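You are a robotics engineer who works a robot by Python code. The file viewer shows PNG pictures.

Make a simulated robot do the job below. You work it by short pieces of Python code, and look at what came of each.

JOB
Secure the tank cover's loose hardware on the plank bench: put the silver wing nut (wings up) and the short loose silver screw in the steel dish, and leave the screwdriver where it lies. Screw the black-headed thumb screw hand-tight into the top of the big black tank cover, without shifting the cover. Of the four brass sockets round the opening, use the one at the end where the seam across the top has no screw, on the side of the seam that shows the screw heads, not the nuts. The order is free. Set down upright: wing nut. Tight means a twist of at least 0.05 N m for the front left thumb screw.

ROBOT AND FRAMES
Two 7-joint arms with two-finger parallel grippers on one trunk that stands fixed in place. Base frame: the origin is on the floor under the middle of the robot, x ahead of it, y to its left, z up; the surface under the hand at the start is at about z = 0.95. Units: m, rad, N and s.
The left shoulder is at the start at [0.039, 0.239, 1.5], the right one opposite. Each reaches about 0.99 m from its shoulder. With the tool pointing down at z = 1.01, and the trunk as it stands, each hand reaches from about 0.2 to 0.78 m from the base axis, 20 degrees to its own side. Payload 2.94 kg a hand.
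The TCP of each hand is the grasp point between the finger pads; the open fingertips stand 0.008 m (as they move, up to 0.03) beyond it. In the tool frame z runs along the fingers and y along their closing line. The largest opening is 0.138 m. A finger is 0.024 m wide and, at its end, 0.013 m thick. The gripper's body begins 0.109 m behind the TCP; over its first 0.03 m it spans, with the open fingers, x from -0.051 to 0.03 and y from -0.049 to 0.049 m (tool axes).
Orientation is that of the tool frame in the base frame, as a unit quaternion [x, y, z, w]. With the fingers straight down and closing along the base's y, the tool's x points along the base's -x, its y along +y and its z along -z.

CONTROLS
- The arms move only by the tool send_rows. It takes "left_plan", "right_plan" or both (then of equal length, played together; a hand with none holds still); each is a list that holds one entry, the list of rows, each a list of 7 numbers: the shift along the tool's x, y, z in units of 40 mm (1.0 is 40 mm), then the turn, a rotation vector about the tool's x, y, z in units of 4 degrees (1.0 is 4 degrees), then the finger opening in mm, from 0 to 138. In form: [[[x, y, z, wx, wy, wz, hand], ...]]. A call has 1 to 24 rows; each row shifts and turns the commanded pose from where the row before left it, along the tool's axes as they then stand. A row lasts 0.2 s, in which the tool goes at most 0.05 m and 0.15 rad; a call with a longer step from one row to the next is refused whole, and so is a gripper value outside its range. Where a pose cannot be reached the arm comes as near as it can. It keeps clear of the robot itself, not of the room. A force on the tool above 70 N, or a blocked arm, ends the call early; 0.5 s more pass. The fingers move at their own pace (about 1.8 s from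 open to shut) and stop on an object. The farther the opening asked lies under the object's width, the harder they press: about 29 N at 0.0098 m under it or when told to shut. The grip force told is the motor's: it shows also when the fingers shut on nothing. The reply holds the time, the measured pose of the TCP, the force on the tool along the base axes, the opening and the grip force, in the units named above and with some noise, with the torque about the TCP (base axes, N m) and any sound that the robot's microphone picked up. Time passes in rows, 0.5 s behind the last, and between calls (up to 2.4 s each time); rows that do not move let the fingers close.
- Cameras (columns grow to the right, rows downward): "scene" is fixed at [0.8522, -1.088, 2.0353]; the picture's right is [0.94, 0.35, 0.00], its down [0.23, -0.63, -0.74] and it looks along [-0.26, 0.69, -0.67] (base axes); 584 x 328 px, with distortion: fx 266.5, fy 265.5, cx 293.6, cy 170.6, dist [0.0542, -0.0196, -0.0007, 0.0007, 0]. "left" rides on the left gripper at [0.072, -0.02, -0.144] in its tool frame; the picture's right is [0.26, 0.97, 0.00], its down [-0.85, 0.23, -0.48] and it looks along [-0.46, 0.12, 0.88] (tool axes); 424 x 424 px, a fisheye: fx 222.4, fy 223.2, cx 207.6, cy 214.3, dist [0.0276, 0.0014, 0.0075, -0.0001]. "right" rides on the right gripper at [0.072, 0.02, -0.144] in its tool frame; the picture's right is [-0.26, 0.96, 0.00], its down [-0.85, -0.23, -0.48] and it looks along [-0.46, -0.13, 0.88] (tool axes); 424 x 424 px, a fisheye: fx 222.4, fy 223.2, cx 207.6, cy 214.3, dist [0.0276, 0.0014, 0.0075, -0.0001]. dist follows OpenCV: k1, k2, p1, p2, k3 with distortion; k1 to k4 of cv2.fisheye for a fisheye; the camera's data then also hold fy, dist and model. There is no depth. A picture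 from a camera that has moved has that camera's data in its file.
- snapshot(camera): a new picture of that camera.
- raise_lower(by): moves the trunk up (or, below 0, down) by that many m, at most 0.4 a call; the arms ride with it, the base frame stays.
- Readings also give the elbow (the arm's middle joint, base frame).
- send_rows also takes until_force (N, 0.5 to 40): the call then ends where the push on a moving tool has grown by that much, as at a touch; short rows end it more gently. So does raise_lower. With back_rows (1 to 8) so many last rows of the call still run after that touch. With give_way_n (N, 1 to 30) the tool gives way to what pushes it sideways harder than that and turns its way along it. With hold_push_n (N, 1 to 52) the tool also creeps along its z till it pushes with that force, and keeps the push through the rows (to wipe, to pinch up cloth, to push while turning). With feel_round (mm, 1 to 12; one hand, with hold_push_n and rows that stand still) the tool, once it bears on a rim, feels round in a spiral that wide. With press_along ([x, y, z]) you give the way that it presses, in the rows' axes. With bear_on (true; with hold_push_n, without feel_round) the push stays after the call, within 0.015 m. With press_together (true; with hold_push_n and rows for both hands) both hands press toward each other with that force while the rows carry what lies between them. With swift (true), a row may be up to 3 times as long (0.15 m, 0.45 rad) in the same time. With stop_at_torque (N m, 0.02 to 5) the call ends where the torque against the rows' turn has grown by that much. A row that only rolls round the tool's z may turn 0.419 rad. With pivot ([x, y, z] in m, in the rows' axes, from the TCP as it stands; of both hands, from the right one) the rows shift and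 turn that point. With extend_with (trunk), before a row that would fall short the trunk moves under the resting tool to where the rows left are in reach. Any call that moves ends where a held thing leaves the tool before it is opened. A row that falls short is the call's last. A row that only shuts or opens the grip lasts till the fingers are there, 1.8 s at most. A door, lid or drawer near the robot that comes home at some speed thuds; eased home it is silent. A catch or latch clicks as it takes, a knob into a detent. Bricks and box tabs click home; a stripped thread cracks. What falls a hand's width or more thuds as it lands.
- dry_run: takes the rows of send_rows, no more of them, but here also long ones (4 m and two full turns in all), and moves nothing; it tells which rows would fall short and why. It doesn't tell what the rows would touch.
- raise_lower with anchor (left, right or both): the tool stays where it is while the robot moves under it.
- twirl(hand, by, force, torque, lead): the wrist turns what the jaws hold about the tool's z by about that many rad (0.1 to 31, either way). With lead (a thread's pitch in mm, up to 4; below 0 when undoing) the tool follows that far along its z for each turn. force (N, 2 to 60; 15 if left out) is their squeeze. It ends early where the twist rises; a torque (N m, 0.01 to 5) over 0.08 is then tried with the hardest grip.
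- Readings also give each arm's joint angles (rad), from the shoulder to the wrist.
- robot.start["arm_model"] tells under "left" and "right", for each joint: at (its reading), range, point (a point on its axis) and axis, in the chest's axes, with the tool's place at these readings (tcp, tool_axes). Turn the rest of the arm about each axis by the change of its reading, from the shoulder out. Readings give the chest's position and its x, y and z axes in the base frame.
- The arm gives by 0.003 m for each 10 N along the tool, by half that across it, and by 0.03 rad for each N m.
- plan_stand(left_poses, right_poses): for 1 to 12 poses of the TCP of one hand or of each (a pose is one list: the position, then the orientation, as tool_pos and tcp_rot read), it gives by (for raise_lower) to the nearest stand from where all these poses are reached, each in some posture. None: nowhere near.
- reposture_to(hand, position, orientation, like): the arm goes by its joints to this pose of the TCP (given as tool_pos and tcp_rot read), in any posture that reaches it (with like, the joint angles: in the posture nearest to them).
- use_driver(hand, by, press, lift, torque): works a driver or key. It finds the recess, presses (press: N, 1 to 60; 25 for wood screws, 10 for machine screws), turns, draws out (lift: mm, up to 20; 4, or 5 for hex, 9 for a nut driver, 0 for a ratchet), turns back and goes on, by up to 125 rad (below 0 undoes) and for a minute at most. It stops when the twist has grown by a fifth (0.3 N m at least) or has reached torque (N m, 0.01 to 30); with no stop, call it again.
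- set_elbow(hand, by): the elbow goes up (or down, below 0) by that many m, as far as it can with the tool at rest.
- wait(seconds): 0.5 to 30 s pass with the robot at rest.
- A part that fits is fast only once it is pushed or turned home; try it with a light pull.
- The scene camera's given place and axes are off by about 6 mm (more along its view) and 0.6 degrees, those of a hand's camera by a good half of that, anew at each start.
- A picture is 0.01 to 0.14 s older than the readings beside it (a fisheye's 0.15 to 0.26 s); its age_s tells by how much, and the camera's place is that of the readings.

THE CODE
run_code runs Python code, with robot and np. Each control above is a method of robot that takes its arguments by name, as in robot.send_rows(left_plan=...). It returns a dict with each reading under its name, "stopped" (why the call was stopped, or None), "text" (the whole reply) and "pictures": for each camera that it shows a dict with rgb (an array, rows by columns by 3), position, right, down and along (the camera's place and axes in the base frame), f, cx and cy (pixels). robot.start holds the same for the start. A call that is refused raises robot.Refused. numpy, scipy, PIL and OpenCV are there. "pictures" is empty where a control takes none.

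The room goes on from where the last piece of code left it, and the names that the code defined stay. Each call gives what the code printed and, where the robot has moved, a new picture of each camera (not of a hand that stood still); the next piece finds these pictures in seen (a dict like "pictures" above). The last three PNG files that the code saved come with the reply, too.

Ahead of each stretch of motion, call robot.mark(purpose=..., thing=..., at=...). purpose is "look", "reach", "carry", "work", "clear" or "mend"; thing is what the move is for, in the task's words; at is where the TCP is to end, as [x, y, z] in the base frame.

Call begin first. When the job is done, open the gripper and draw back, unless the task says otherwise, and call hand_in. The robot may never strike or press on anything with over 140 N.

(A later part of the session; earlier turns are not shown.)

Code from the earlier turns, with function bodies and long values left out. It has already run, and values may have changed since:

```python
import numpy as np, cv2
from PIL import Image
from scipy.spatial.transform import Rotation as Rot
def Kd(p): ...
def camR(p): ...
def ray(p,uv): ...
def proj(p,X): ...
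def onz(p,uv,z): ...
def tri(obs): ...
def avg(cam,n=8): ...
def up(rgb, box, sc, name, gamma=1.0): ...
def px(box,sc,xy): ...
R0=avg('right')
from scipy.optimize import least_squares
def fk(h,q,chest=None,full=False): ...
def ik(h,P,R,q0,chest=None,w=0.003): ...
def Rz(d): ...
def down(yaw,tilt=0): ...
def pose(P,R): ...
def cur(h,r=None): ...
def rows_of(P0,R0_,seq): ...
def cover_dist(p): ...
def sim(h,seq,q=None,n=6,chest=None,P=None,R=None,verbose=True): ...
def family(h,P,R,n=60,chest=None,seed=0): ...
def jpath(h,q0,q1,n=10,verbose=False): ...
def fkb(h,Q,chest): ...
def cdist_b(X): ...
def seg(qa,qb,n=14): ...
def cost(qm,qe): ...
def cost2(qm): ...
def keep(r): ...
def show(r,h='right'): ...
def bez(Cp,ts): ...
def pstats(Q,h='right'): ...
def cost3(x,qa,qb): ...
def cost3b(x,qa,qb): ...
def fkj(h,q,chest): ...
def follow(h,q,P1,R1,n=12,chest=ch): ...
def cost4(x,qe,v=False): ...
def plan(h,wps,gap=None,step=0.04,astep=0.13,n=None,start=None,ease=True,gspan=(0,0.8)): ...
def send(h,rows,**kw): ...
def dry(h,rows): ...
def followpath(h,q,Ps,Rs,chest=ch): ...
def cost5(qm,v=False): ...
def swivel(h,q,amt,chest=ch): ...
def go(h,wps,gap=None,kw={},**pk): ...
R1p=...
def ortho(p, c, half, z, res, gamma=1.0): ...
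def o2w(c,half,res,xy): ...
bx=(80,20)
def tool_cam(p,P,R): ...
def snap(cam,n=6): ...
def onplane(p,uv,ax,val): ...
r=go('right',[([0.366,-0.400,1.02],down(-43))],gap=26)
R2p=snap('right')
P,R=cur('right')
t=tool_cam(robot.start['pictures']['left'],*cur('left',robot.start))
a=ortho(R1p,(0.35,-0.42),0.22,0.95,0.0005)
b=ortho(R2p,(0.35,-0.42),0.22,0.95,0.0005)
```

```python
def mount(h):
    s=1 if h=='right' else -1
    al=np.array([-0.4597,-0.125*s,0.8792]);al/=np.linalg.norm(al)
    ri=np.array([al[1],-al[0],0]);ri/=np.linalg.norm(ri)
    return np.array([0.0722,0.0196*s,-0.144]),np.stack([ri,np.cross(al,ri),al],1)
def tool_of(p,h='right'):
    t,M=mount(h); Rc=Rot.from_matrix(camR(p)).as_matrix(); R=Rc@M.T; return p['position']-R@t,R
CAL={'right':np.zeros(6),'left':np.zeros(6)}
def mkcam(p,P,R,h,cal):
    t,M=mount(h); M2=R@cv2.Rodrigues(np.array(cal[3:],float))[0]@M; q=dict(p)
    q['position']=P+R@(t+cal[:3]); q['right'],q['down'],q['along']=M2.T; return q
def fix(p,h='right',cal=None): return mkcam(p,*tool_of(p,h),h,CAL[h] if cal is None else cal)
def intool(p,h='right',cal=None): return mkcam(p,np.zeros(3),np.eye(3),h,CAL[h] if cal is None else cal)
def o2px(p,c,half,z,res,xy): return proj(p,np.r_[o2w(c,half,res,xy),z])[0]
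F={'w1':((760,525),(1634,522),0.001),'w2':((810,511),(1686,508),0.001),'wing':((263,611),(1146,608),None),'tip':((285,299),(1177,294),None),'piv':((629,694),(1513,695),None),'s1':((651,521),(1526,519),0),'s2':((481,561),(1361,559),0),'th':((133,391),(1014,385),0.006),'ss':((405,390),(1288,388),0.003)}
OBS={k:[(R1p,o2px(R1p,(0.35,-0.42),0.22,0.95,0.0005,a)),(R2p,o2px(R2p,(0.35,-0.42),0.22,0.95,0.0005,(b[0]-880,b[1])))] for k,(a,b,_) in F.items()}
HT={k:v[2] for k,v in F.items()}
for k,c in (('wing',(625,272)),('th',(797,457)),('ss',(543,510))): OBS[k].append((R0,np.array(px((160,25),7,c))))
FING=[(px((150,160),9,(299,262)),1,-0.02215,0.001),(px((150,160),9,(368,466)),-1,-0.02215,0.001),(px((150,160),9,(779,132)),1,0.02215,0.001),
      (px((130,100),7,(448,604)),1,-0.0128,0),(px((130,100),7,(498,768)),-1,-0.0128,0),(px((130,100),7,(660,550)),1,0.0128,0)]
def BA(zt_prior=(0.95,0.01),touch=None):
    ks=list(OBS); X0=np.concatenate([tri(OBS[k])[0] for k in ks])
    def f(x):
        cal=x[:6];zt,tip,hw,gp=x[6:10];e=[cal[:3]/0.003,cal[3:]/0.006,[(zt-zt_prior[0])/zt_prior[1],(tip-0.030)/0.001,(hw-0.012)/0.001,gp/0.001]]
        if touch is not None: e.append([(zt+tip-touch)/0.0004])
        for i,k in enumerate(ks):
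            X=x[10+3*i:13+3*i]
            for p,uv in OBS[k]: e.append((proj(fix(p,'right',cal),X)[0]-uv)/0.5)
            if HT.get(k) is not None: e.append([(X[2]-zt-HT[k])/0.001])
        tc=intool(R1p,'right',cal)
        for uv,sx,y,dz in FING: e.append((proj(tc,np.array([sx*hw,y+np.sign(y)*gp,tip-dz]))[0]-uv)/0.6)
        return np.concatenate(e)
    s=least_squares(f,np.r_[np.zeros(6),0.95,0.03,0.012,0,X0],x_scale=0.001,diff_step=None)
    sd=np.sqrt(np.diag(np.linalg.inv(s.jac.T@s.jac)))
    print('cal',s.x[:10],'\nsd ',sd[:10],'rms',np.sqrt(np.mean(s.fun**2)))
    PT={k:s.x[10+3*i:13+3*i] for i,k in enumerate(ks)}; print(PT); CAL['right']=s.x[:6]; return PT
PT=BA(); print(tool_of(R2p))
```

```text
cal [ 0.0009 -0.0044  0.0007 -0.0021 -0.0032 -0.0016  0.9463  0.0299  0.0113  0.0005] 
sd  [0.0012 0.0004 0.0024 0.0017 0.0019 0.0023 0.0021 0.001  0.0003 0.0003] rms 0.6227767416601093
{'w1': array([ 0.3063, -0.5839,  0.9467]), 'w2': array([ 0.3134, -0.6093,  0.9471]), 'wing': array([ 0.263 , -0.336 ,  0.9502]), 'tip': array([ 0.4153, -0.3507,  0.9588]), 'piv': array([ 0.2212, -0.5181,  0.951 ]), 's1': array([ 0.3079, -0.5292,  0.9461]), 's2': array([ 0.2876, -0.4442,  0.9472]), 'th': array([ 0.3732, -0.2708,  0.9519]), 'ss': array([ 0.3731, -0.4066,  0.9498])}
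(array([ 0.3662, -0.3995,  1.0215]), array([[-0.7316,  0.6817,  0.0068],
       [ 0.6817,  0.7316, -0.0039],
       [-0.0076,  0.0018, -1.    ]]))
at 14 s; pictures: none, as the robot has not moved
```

```python
ZT=0.947
f2=fix(R2p); f1=fix(R1p)
b2=lambda xy: px((130,100),7,xy)
hd=onz(f2,b2((628,592)),ZT+0.005); tp=onz(f2,b2((530,612)),ZT+0.0025); print('head',hd,'tip',tp,np.linalg.norm(hd-tp),np.degrees(np.arctan2(*(hd-tp)[[1,0]])))
sh=[onz(f2,b2(q),0.959) for q in ((200,365),(975,450))]; print(sh)
c=(0.373,-0.406);half=0.05;res=0.0001
def w2o(c,half,res,X): n=int(round(2*half/res)); return (int(round((c[1]-X[1])/res+(n-1)/2)),int(round((c[0]-X[0])/res+(n-1)/2)))
def foot(im,c,half,res,P,R,gap):
    for s in (1,-1):
        pts=[P+R@np.array([x,s*y,0]) for x,y in ((.012,gap/2),(-.012,gap/2),(-.012,gap/2+.013),(.012,gap/2+.013))]
        cv2.polylines(im,[np.array([w2o(c,half,res,p) for p in pts])],True,(255,0,0),2)
yaw=-40; Rg=down(yaw); mid=(hd+tp)/2; Pg=mid+Rg@np.array([0.0075,-0.0015,0]); print(Pg)
ims=[]
for f in (f2,f1):
    im=ortho(f,c,half,ZT+0.002,res,0.7).copy(); foot(im,c,half,res,Pg,Rg,0.022); cv2.line(im,w2o(c,half,res,sh[0]),w2o(c,half,res,sh[1]),(0,0,255),2); ims.append(im)
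Image.fromarray(np.hstack(ims)).save('a.png')
```

```text
head [ 0.3771 -0.401   0.952 ] tip [ 0.3671 -0.4121  0.9495] 0.015122062897328703 48.01850485335578
[array([ 0.3081, -0.4012,  0.959 ]), array([ 0.4046, -0.355 ,  0.959 ])]
[ 0.3654 -0.4029  0.9507]
at 14 s; pictures: a.png
```

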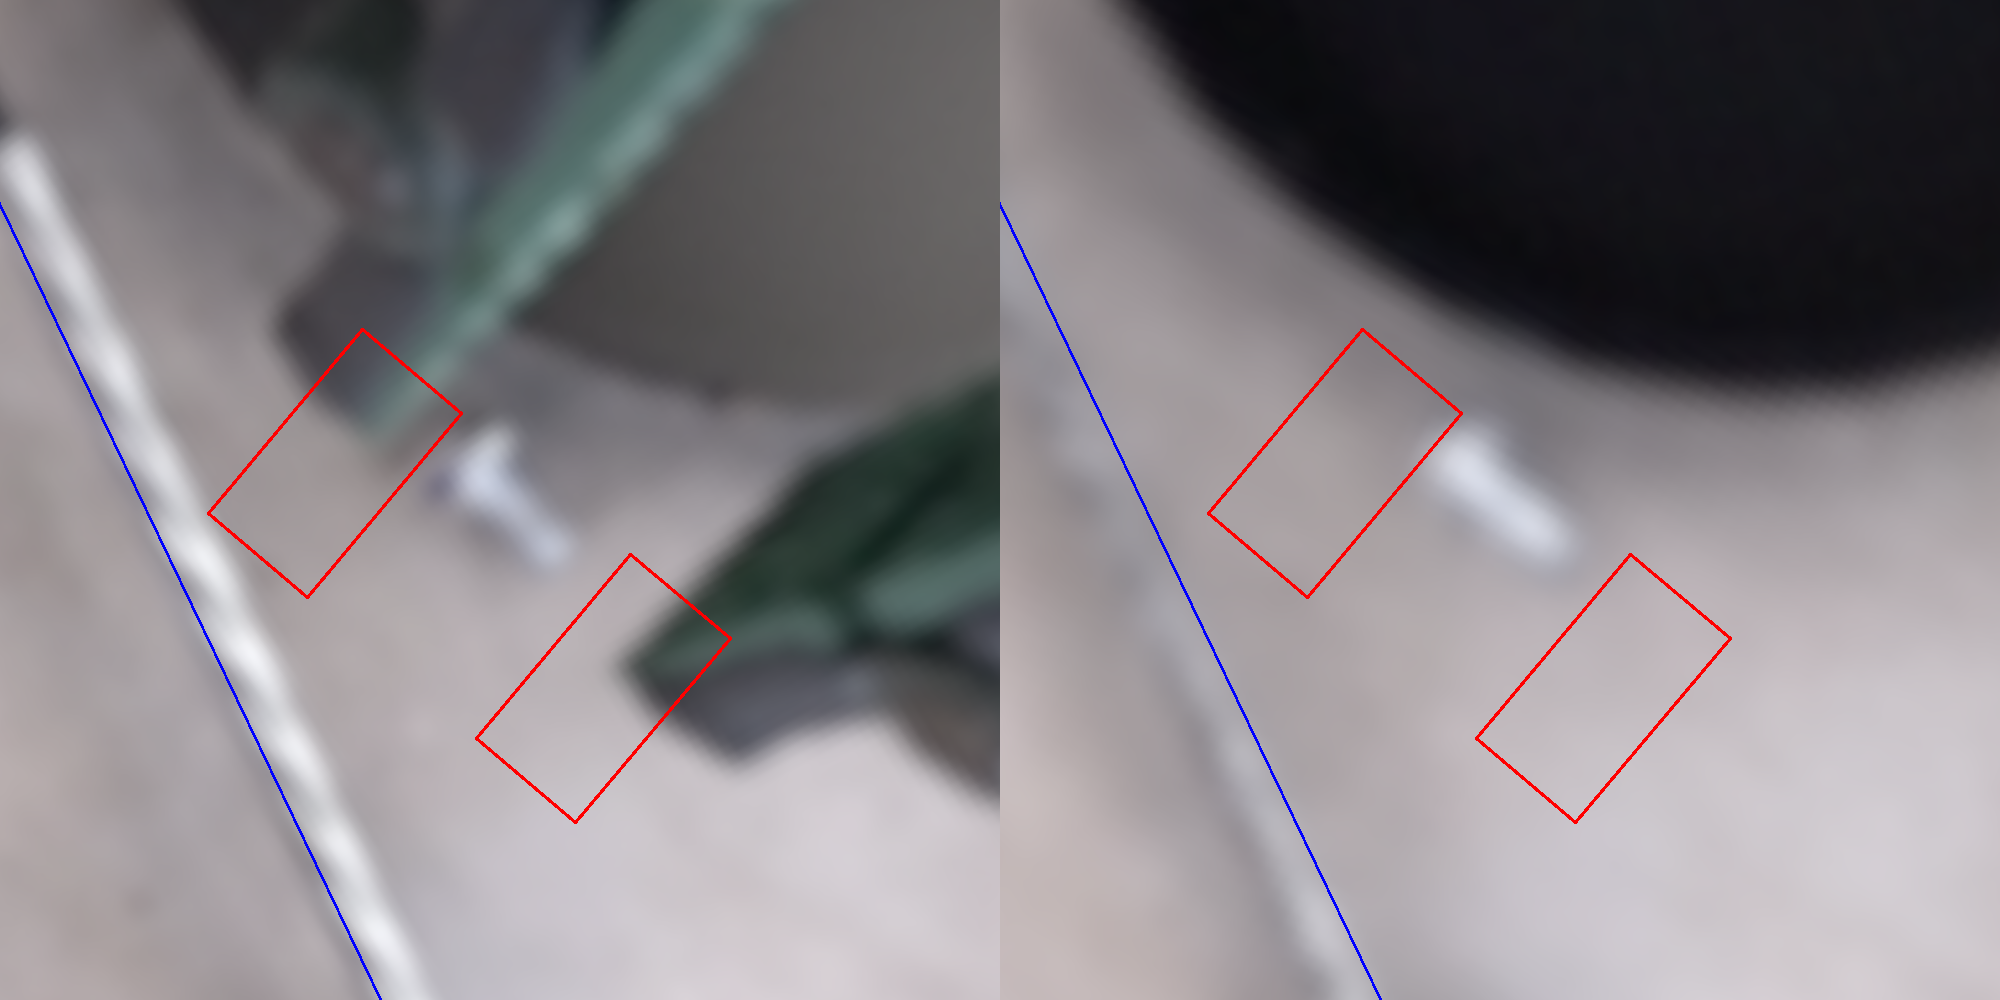

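```python
def cur(h,r=None):
    if r is not None: return np.array(r[h+'_tool_pos'],float), Rot.from_quat(r[h+'_tcp_rot']).as_matrix()
    return tool_of(robot.snapshot(camera=h)['pictures'][h],h)
Rg=down(-41); Pg=mid+Rg@np.array([0.0062,-0.001,0])
r=go('right',[([Pg[0],Pg[1],0.993],Rg)],gap=22,step=0.012,gspan=(0,0.01))
R3p=snap('right'); f3=fix(R3p); P,R=tool_of(R3p); print(P,R,Pg)
up(R3p['rgb'],(160,150,270,250),10,'a.png',0.8)
im=ortho(f3,c,half,ZT+0.003,res,0.7).copy(); foot(im,c,half,res,P+R[:,2]*0.03,R,0.022); Image.fromarray(im).save('b.png')
```

```text
4 rows
stopped: None | t 15.4 | pos [0.3663, -0.4048, 0.9916] rot [0.352, 0.936, -0.002, -0.001] F [0.1, -0.1, -0.3] M [-0.01, 0.02, -0.01] gap 0.0216 gf 0.0
   q [-0.037, 0.923, -0.325, 2.175, 0.843, -1.679, 1.372] elbow [0.0389, -0.543, 1.2322] chest [0.0018, -0.0012, 1.4684] []
[ 0.3665 -0.4036  0.9916] [[-0.7509  0.6604 -0.0033]
 [ 0.6604  0.7509 -0.0037]
 [ 0.0001 -0.005  -1.    ]] [ 0.3668 -0.4033  0.9507]
at 15 s; pictures: scene, right, a.png, b.png
```

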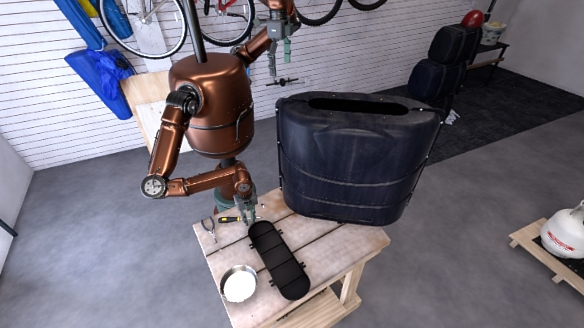

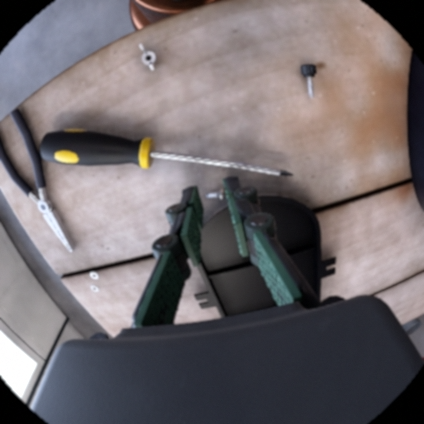

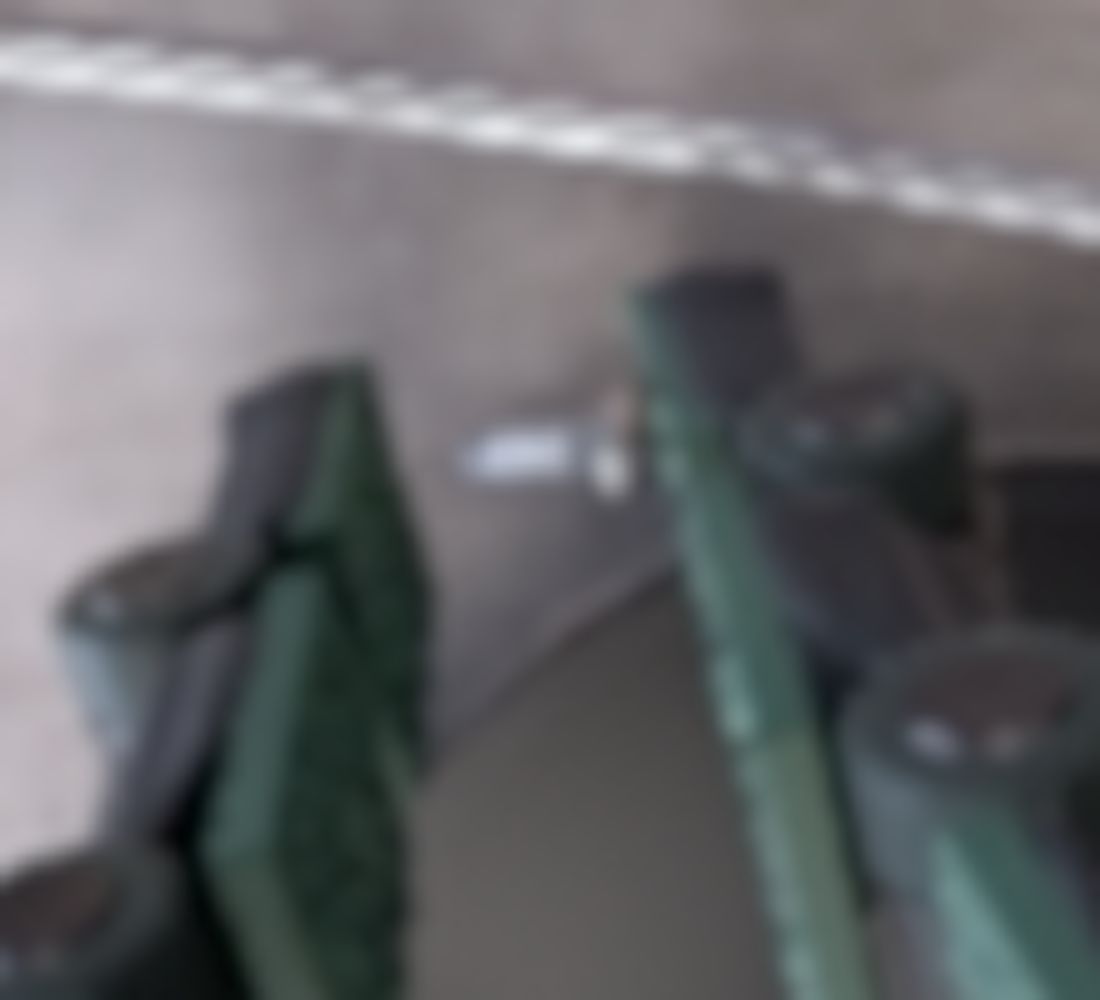

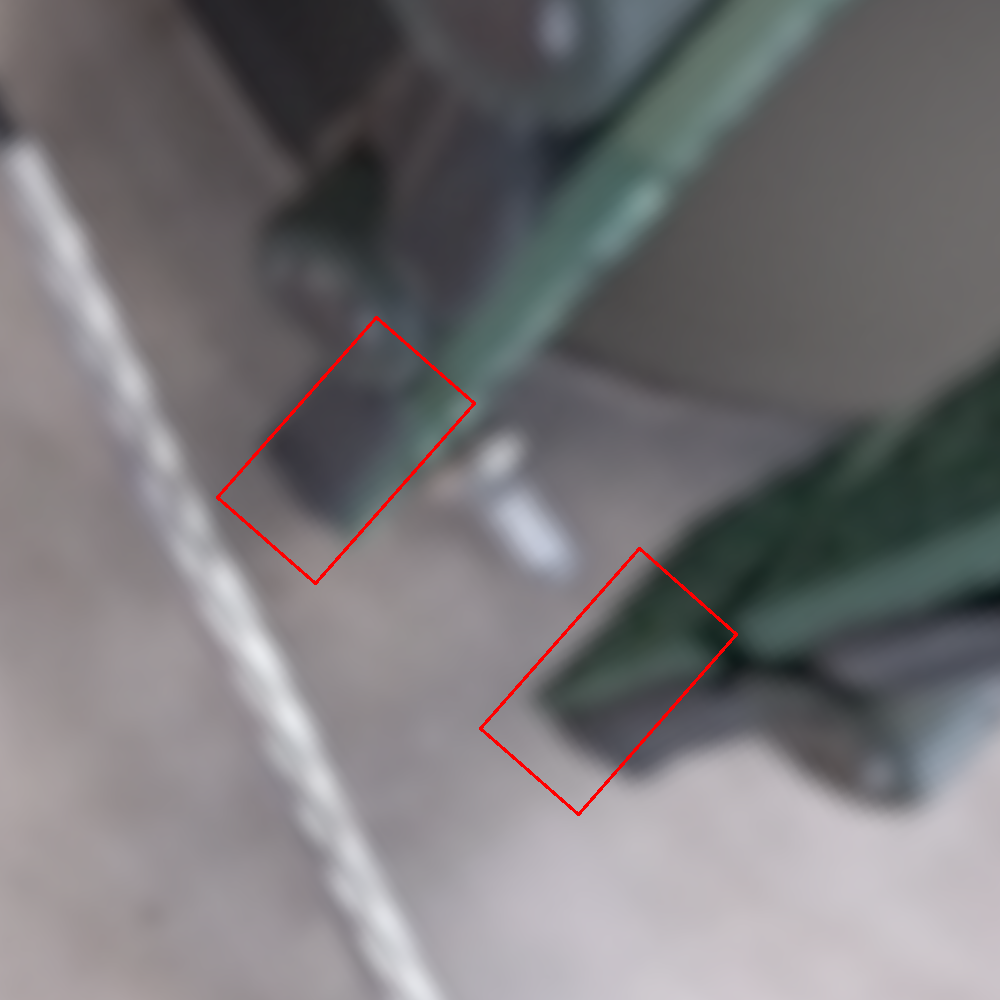

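```python
r=go('right',[([0.3665,-0.4038,0.973],None)],step=0.0015,ease=False,kw=dict(until_force=2.0)); print(r['text'])
R4p=snap('right'); f4=fix(R4p); P,R=tool_of(R4p); print(P)
up(R4p['rgb'],(160,150,270,250),10,'a.png',0.8)
```

```text
13 rows
stopped: stopped in row 11 (right hand): the force on the tool changed by as much as was asked; the commanded pose now lies on the row's line, as far along as the tool got | t 18.0 | pos [0.3675, -0.4032, 0.9789] rot [0.352, 0.936, -0.001, -0.001] F [-0.9, 1.0, 0.3] M [-0.01, 0.0, -0.02] gap 0.0216 gf 0.0
   q [-0.038, 0.911, -0.344, 2.149, 0.822, -1.656, 1.361] elbow [0.0346, -0.5374, 1.2285] chest [0.0018, -0.0011, 1.4684] []
time_s: 18.0
left_tool_pos: [0.4246, -0.08, 1.629]
left_tcp_rot: [0.0, 1.0, 0.0, 0.0]
left_force: [0.2, -0.2, -1.0]
left_moment: [0.03, 0.03, -0.01]
left_finger_gap: 0.1379
left_gripper_force: 0.1
left_joint angles: [2.145, 0.518, -0.942, 1.398, 2.159, -2.007, 1.6]
left_elbow: [0.3426, 0.2271, 1.7253]
right_tool_pos: [0.3675, -0.4032, 0.9789]
right_tcp_rot: [0.352, 0.936, -0.001, -0.001]
right_force: [-0.9, 1.0, 0.3]
right_moment: [-0.01, 0.0, -0.02]
right_finger_gap: 0.0216
right_gripper_force: 0.0
right_joint angles: [-0.038, 0.911, -0.344, 2.149, 0.822, -1.656, 1.361]
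right_elbow: [0.0346, -0.5374, 1.2285]
right joints allow a turn about the tool's z of: [2.094, -4.712]
trunk travel left (down, up): [-0.639, 0.095]
chest position: [0.0018, -0.0011, 1.4684]
chest axes: [[1.0, 0.0, -0.0022], [0.0, 1.0, 0.0003], [0.0022, -0.0003, 1.0]]
stopped in row 11 (right hand): the force on the tool changed by as much as was asked; the commanded pose now lies on the row's line, as far along as the tool got
[ 0.367  -0.4029  0.9796]
at 18 s; pictures: scene, right, a.png
```

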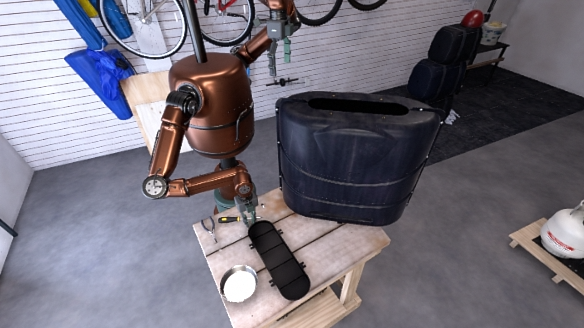

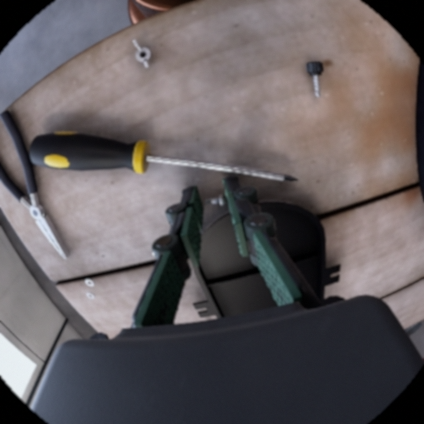

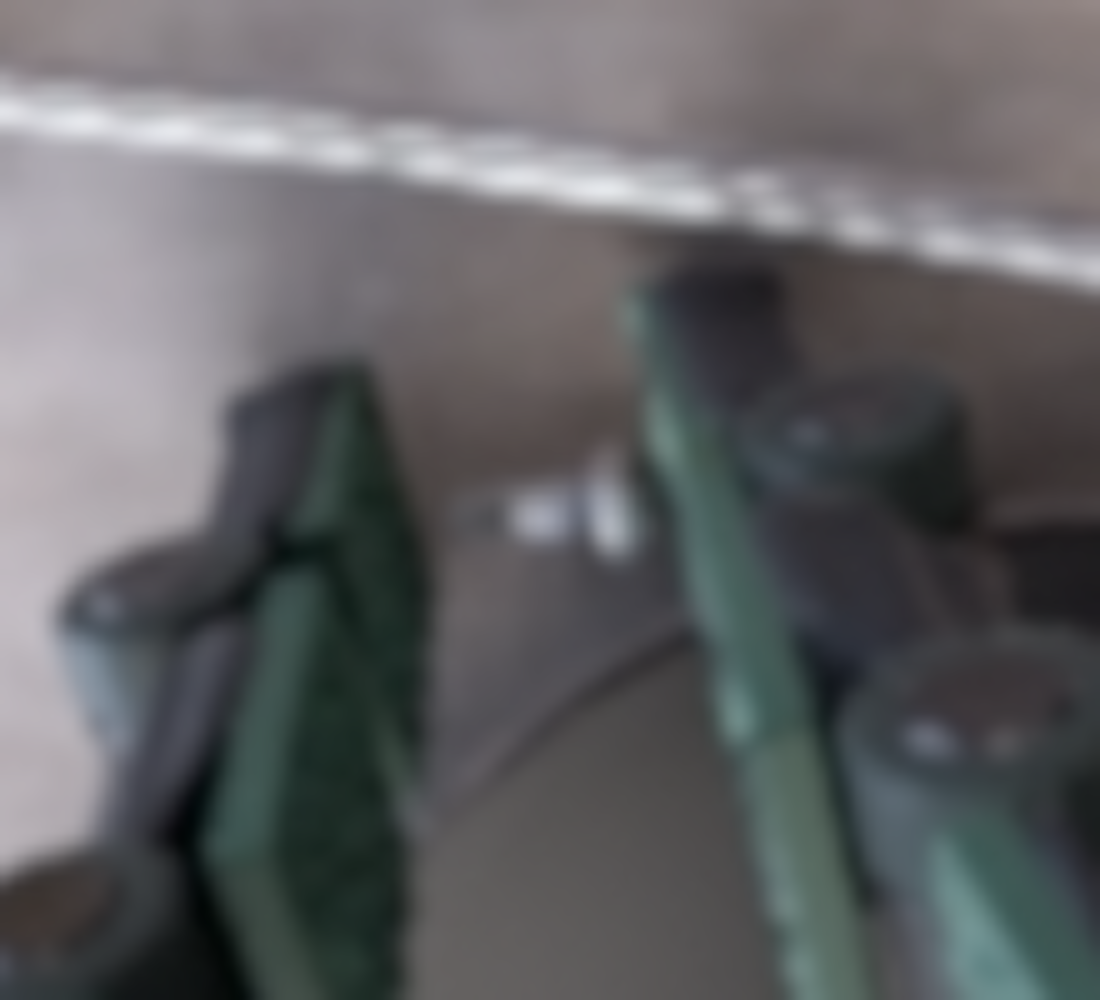

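```python
ZTOUCH=0.9796
r=send('right',[[0,0,-0.0003/0.04,0,0,0,18.],[0,0,0,0,0,0,14.5],[0,0,0,0,0,0,11.]])
R5p=snap('right'); up(R5p['rgb'],(160,150,270,250),10,'a.png',0.7); print(tool_of(R5p)[0])
```

```text
stopped: None | t 19.0 | pos [0.3673, -0.4044, 0.9781] rot [0.349, 0.937, -0.002, -0.002] F [0.6, 0.6, -0.3] M [-0.02, 0.01, -0.01] gap 0.0169 gf 13.2
   q [-0.038, 0.913, -0.342, 2.149, 0.826, -1.656, 1.353] elbow [0.0366, -0.5385, 1.2321] chest [0.0019, -0.0012, 1.4684] []
[ 0.3673 -0.4047  0.9793]
at 19 s; pictures: scene, right, a.png
```

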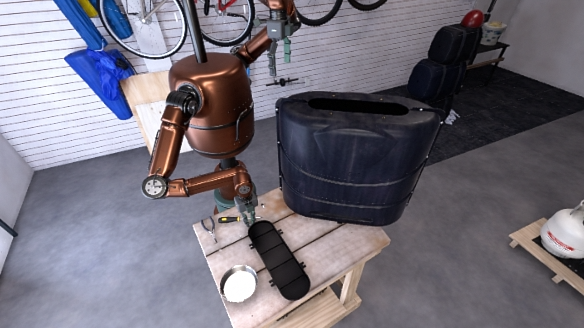

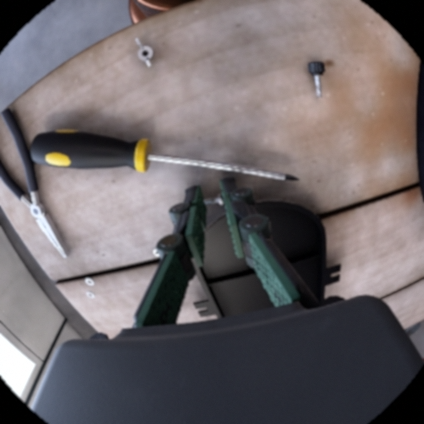

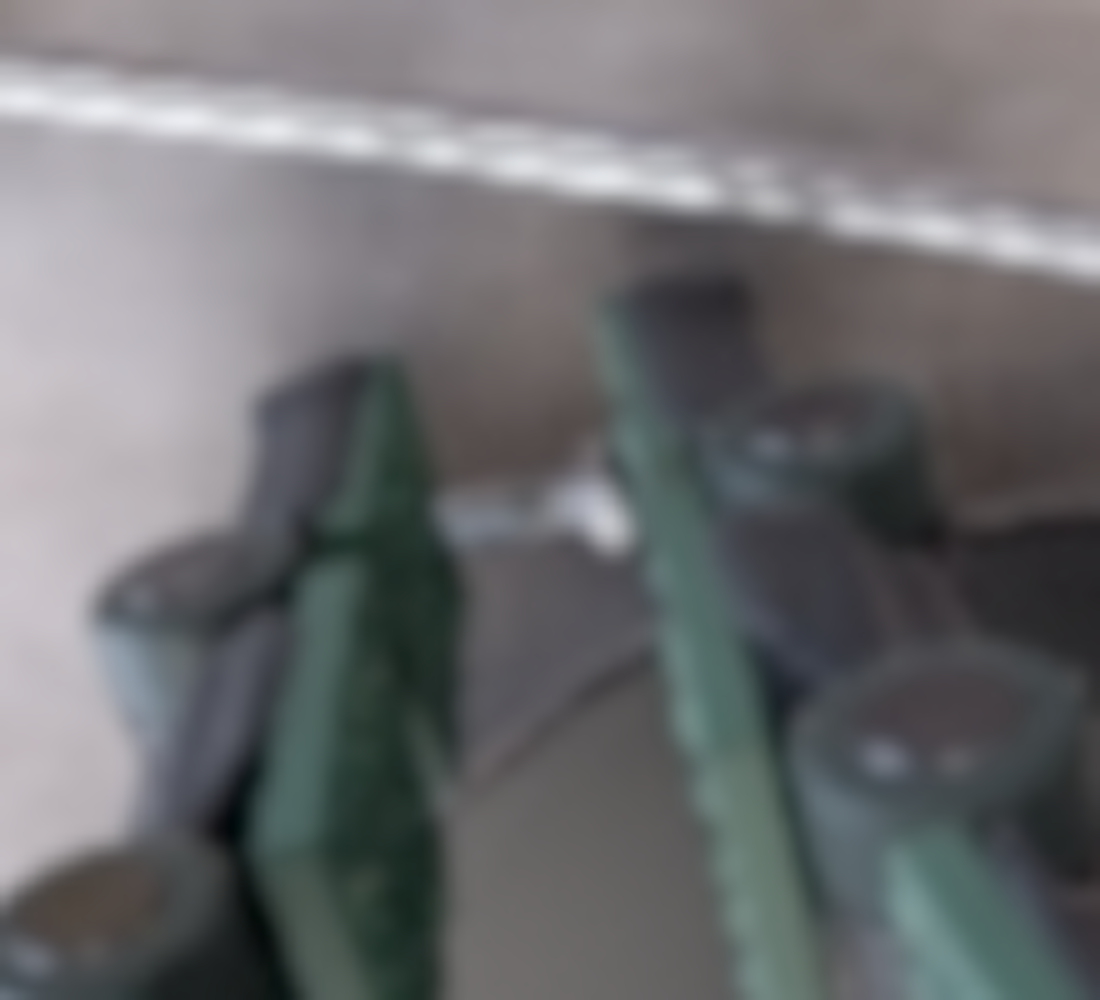

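```python
print(onz(fix(R1p),px(bx,4,(440,1025)),0.951))
robot.mark(purpose='carry',thing='short loose silver screw',at=[0.492,-0.717,0.983])
P,R=cur('right')
wps=[([P[0],P[1],1.005],Rg),([0.372,-0.44,1.05],Rg),([0.45,-0.64,1.06],Rg),([0.491,-0.716,1.035],Rg)]
sim('right',wps)
r=go('right',wps,step=0.03)
R6p=snap('right'); f6=fix(R6p); P,R=tool_of(R6p); print(P)
up(R6p['rgb'],(110,80,330,280),5,'a.png')
im=ortho(f6,(0.48,-0.707),0.1,0.951,0.0002).copy(); foot(im,(0.48,-0.707),0.1,0.0002,P,R,0.026); Image.fromarray(im).save('b.png')
```

```text
[ 0.4818 -0.7064  0.951 ]
[ 0.367 -0.405  1.005] q [-0.04  0.94 -0.3   2.2   0.87 -1.7   1.38] elbow [ 0.04  -0.546  1.238] clear 0.185 err 0.0000 0.000
[ 0.372 -0.44   1.05 ] q [-0.04  1.01 -0.17  2.22  1.   -1.74  1.34] elbow [ 0.039 -0.565  1.265] clear 0.191 err 0.0000 0.000
[ 0.45 -0.64  1.06] q [ 0.16  1.12 -0.11  1.59  1.13 -1.63  0.82] elbow [ 0.096 -0.583  1.312] clear 0.235 err 0.0000 0.000
[ 0.491 -0.716  1.035] q [ 0.41  1.07 -0.24  1.11  1.1  -1.54  0.54] elbow [ 0.167 -0.564  1.318] clear 0.380 err 0.0000 0.000
15 rows
stopped: None | t 22.5 | pos [0.4906, -0.714, 1.0331] rot [0.349, 0.937, 0.002, 0.001] F [0.3, 0.3, 0.4] M [0.02, 0.02, 0.0] gap 0.0164 gf 12.6
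   q [0.403, 1.073, -0.237, 1.122, 1.101, -1.534, 0.545] elbow [0.166, -0.5638, 1.3162] chest [0.0018, -0.0014, 1.4685] []
[ 0.4901 -0.7148  1.0344]
at 23 s; pictures: scene, right, a.png, b.png
```

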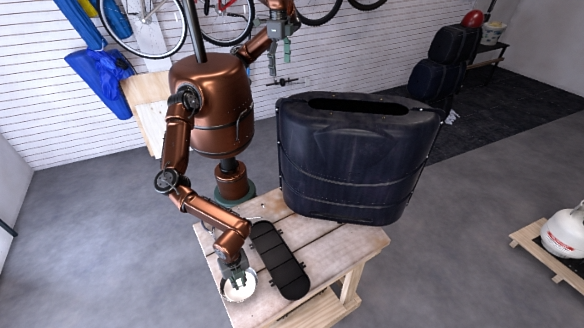

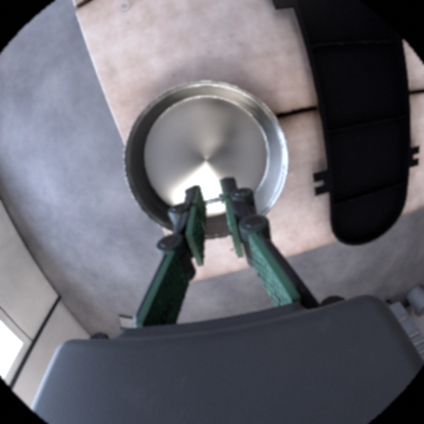

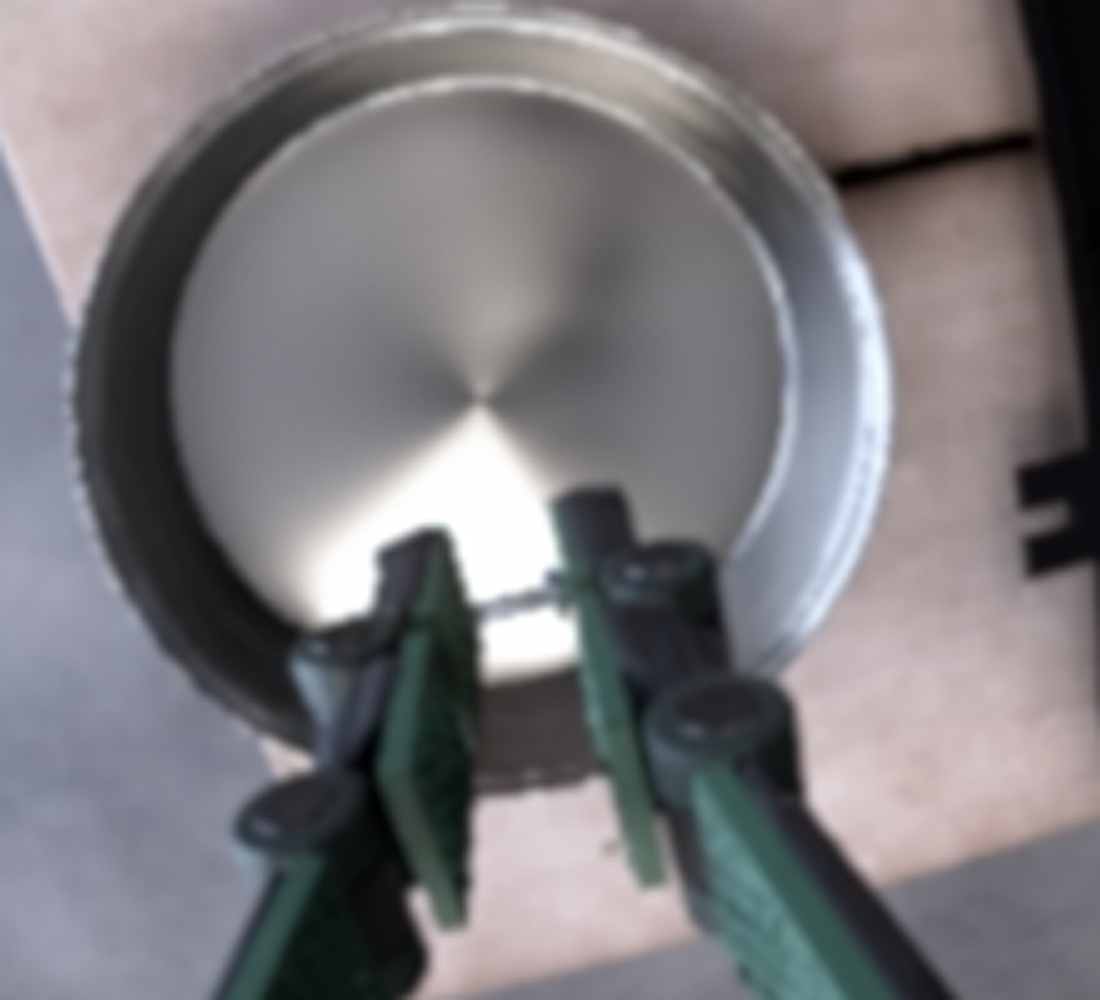

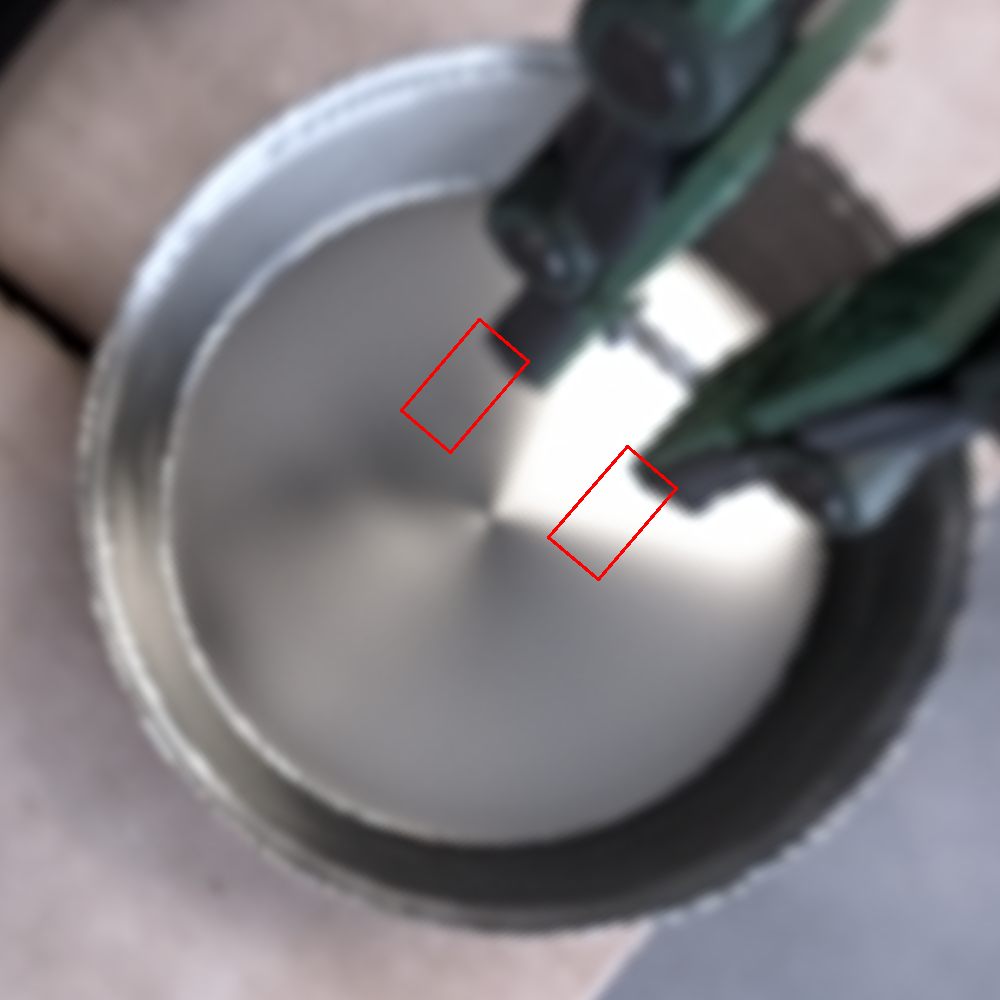

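```python
DC,e=tri([(fix(R1p),px(bx,4,(440,1025))),(f6,px((110,80),5,(480,402)))]); print(DC,e)
zf=max(DC[2],0.951)+0.03
P,R=cur('right')
zs=list(np.linspace(P[2],zf+0.007,10)[1:])+list(np.arange(zf+0.0055,zf-0.008,-0.0015))
rows=rows_of(P,R,[([0.491,-0.716,z],Rg,11.) for z in zs]); print(len(rows),dry('right',rows))
r=send('right',rows,until_force=2.0)
R7p=snap('right'); print(tool_of(R7p)[0]); up(R7p['rgb'],(160,150,270,250),10,'a.png',0.8)
```

```text
[ 0.4767 -0.7032  0.9573] [0.001, 0.001]
18 every row is in reach
stopped: stopped in row 11 (right hand): the force on the tool changed by as much as was asked; the commanded pose now lies on the row's line, as far along as the tool got | t 25.3 | pos [0.4897, -0.7171, 0.9945] rot [0.353, 0.935, 0.001, 0.001] F [0.0, 0.0, 0.5] M [0.0, -0.02, -0.02] gap 0.0164 gf 12.9
   q [0.415, 1.021, -0.267, 1.028, 1.072, -1.463, 0.508] elbow [0.1751, -0.5544, 1.3049] chest [0.002, -0.0017, 1.4684] []
[ 0.4877 -0.7165  0.9933]
at 25 s; pictures: scene, right, a.png
```

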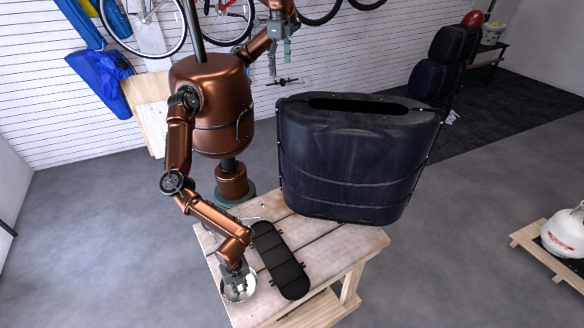

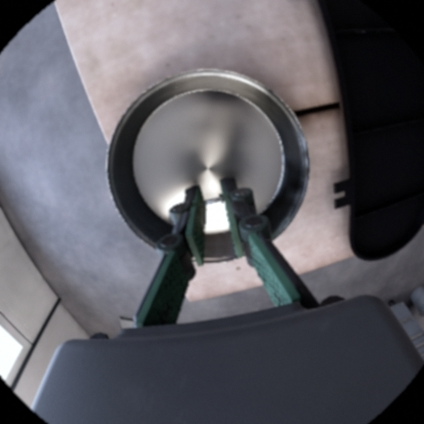

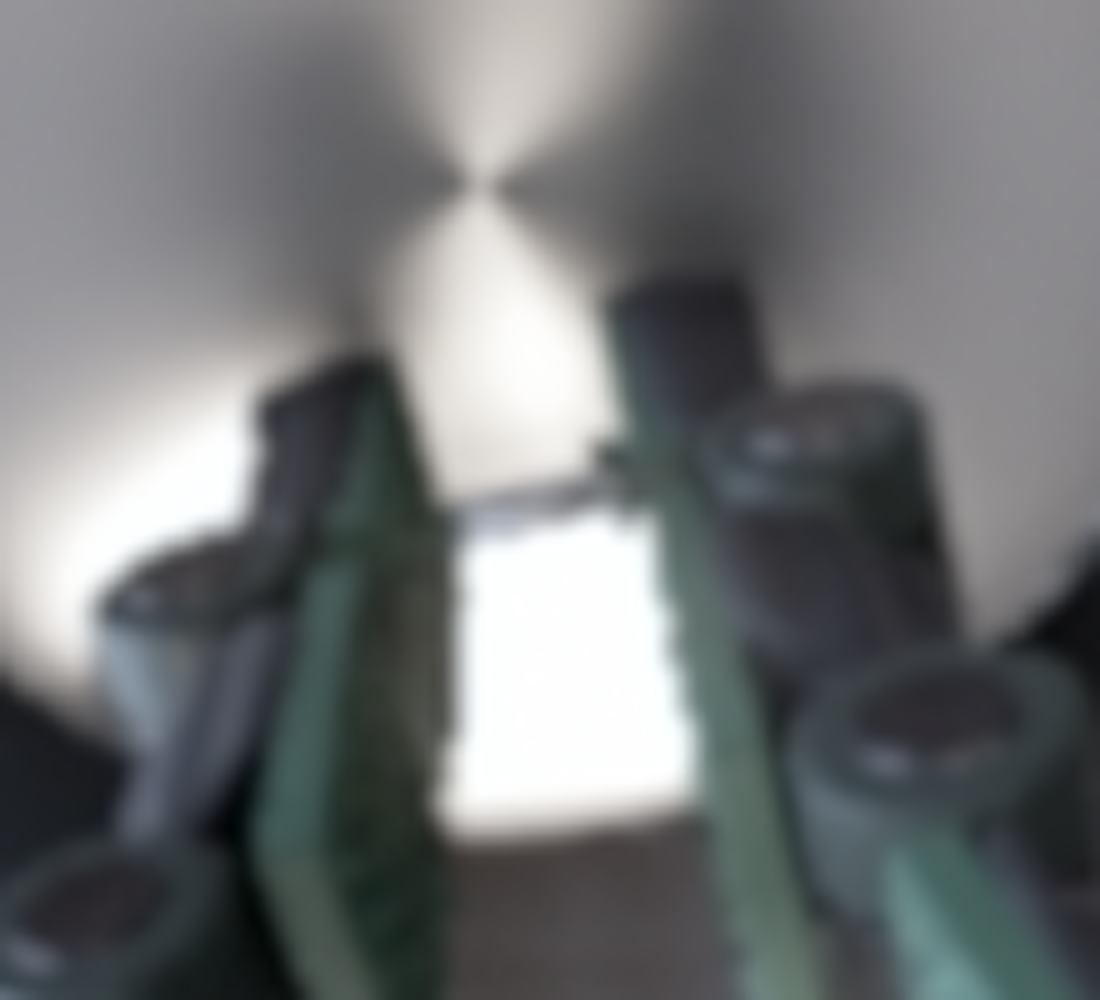

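```python
f7=fix(R7p)
ims=[]
for z in (0.952,0.9635):
    a=ortho(f6,(0.475,-0.70),0.09,z,0.00025).mean(2); b=ortho(f7,(0.475,-0.70),0.09,z,0.00025).mean(2)
    ea=np.hypot(*np.gradient(cv2.GaussianBlur(a,(0,0),1.5))); eb=np.hypot(*np.gradient(cv2.GaussianBlur(b,(0,0),1.5)))
    ims.append(np.clip(np.stack([ea,eb,eb*0],-1)*40,0,255).astype(np.uint8))
    print(z,onz(f6,px((110,80),5,(480,402)),z),onz(f7,px((160,150),10,(480,186)),z),onz(fix(R1p),px(bx,4,(440,1025)),z))
Image.fromarray(np.hstack(ims)).save('a.png')
```

```text
0.952 [ 0.4768 -0.7052  0.952 ] [ 0.4741 -0.7028  0.952 ] [ 0.4811 -0.7057  0.952 ]
0.9635 [ 0.4752 -0.7027  0.9635] [ 0.4721 -0.6999  0.9635] [ 0.4727 -0.6983  0.9635]
at 25 s; pictures: a.png
```

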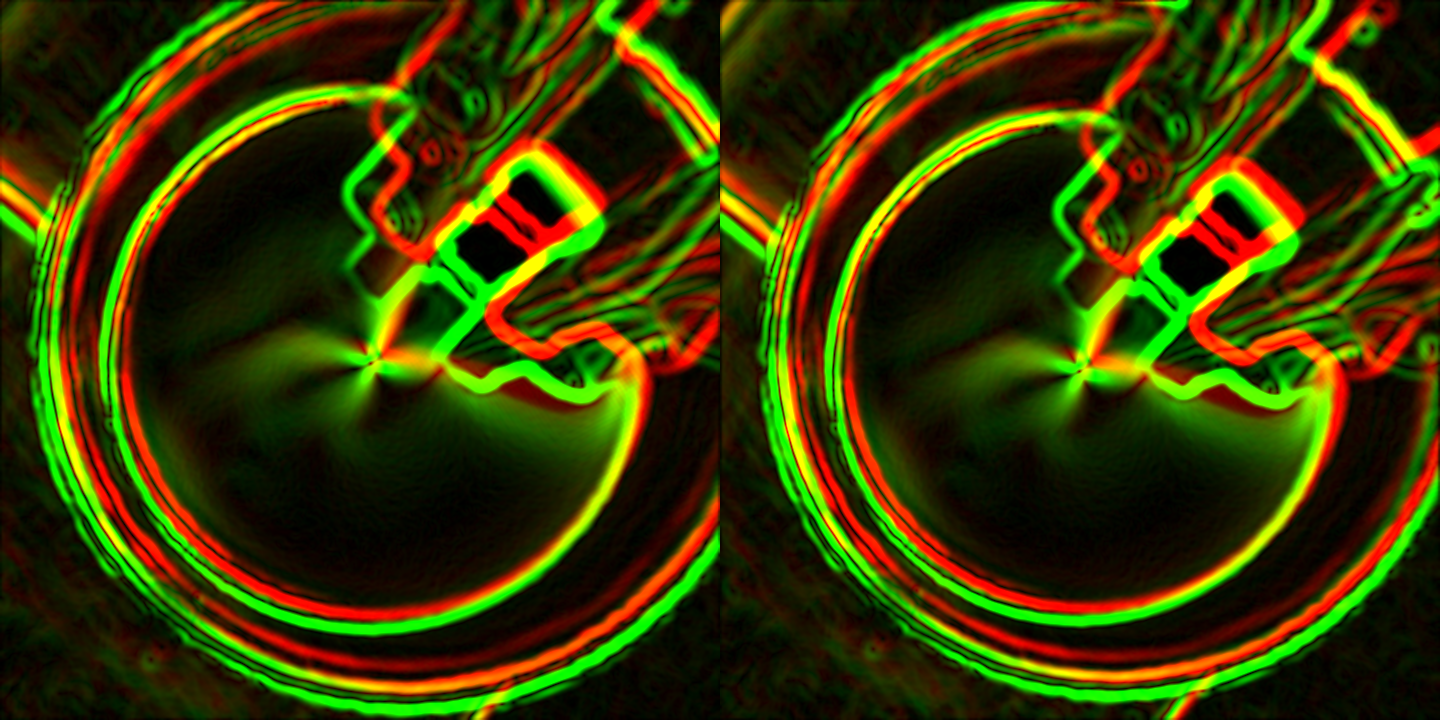

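```python
robot.mark(purpose='clear',thing='short loose silver screw',at=[0.488,-0.716,1.04])
r=send('right',[[0,0,0,0,0,0,18.],[0,0,0,0,0,0,25.]])
R8p=snap('right'); up(R8p['rgb'],(160,150,270,250),8,'a.png',0.8)
cw=(0.263,-0.336)
Image.fromarray(np.hstack([ortho(fix(p),cw,0.025,0.955,0.0001) for p in (R2p,R3p,R4p,R5p)])).save('b.png')
ct=(0.378,-0.276)
Image.fromarray(np.hstack([ortho(fix(p),ct,0.025,0.955,0.0001,0.7) for p in (R2p,R3p,R4p,R5p)])).save('c.png')
Rw=down(-34)
wps=[([0.488,-0.716,1.025],Rg),([0.45,-0.66,1.06],Rg),([0.32,-0.42,1.05],Rw),([0.263,-0.336,1.01],Rw)]
sim('right',wps+[([0.263,-0.336,0.98],Rw)]); print(dry('right',plan('right',wps+[([0.263,-0.336,0.98],Rw)])))
```

```text
stopped: None | t 26.1 | pos [0.4891, -0.7145, 0.9944] rot [0.353, 0.935, 0.001, 0.001] F [0.3, 0.1, 0.8] M [0.01, 0.02, -0.03] gap 0.0252 gf 0.1
   q [0.414, 1.021, -0.267, 1.028, 1.07, -1.463, 0.51] elbow [0.1751, -0.5544, 1.3049] chest [0.0019, -0.0013, 1.4685] []
[ 0.488 -0.716  1.025] q [ 0.4   1.06 -0.24  1.1   1.09 -1.52  0.54] elbow [ 0.166 -0.562  1.313] clear 0.387 err 0.0000 0.000
[ 0.45 -0.66  1.06] q [ 0.17  1.13 -0.11  1.52  1.14 -1.62  0.77] elbow [ 0.1   -0.584  1.315] clear 0.388 err 0.0000 0.000
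[ 0.32 -0.42  1.05] q [-0.19  1.02 -0.14  2.37  0.96 -1.73  1.28] elbow [-0.004 -0.568  1.27 ] clear 0.227 err 0.0000 0.000
[ 0.263 -0.336  1.01 ] q [-0.24  0.91 -0.4   2.51  0.68 -1.75  1.44] elbow [-0.03  -0.536  1.231] clear 0.211 err 0.0000 0.000
[ 0.263 -0.336  0.98 ] q [-0.25  0.88 -0.45  2.44  0.62 -1.68  1.41] elbow [-0.036 -0.53   1.224] clear 0.211 err 0.0000 0.000
every row is in reach
at 26 s; pictures: scene, right, a.png, b.png, c.png
```

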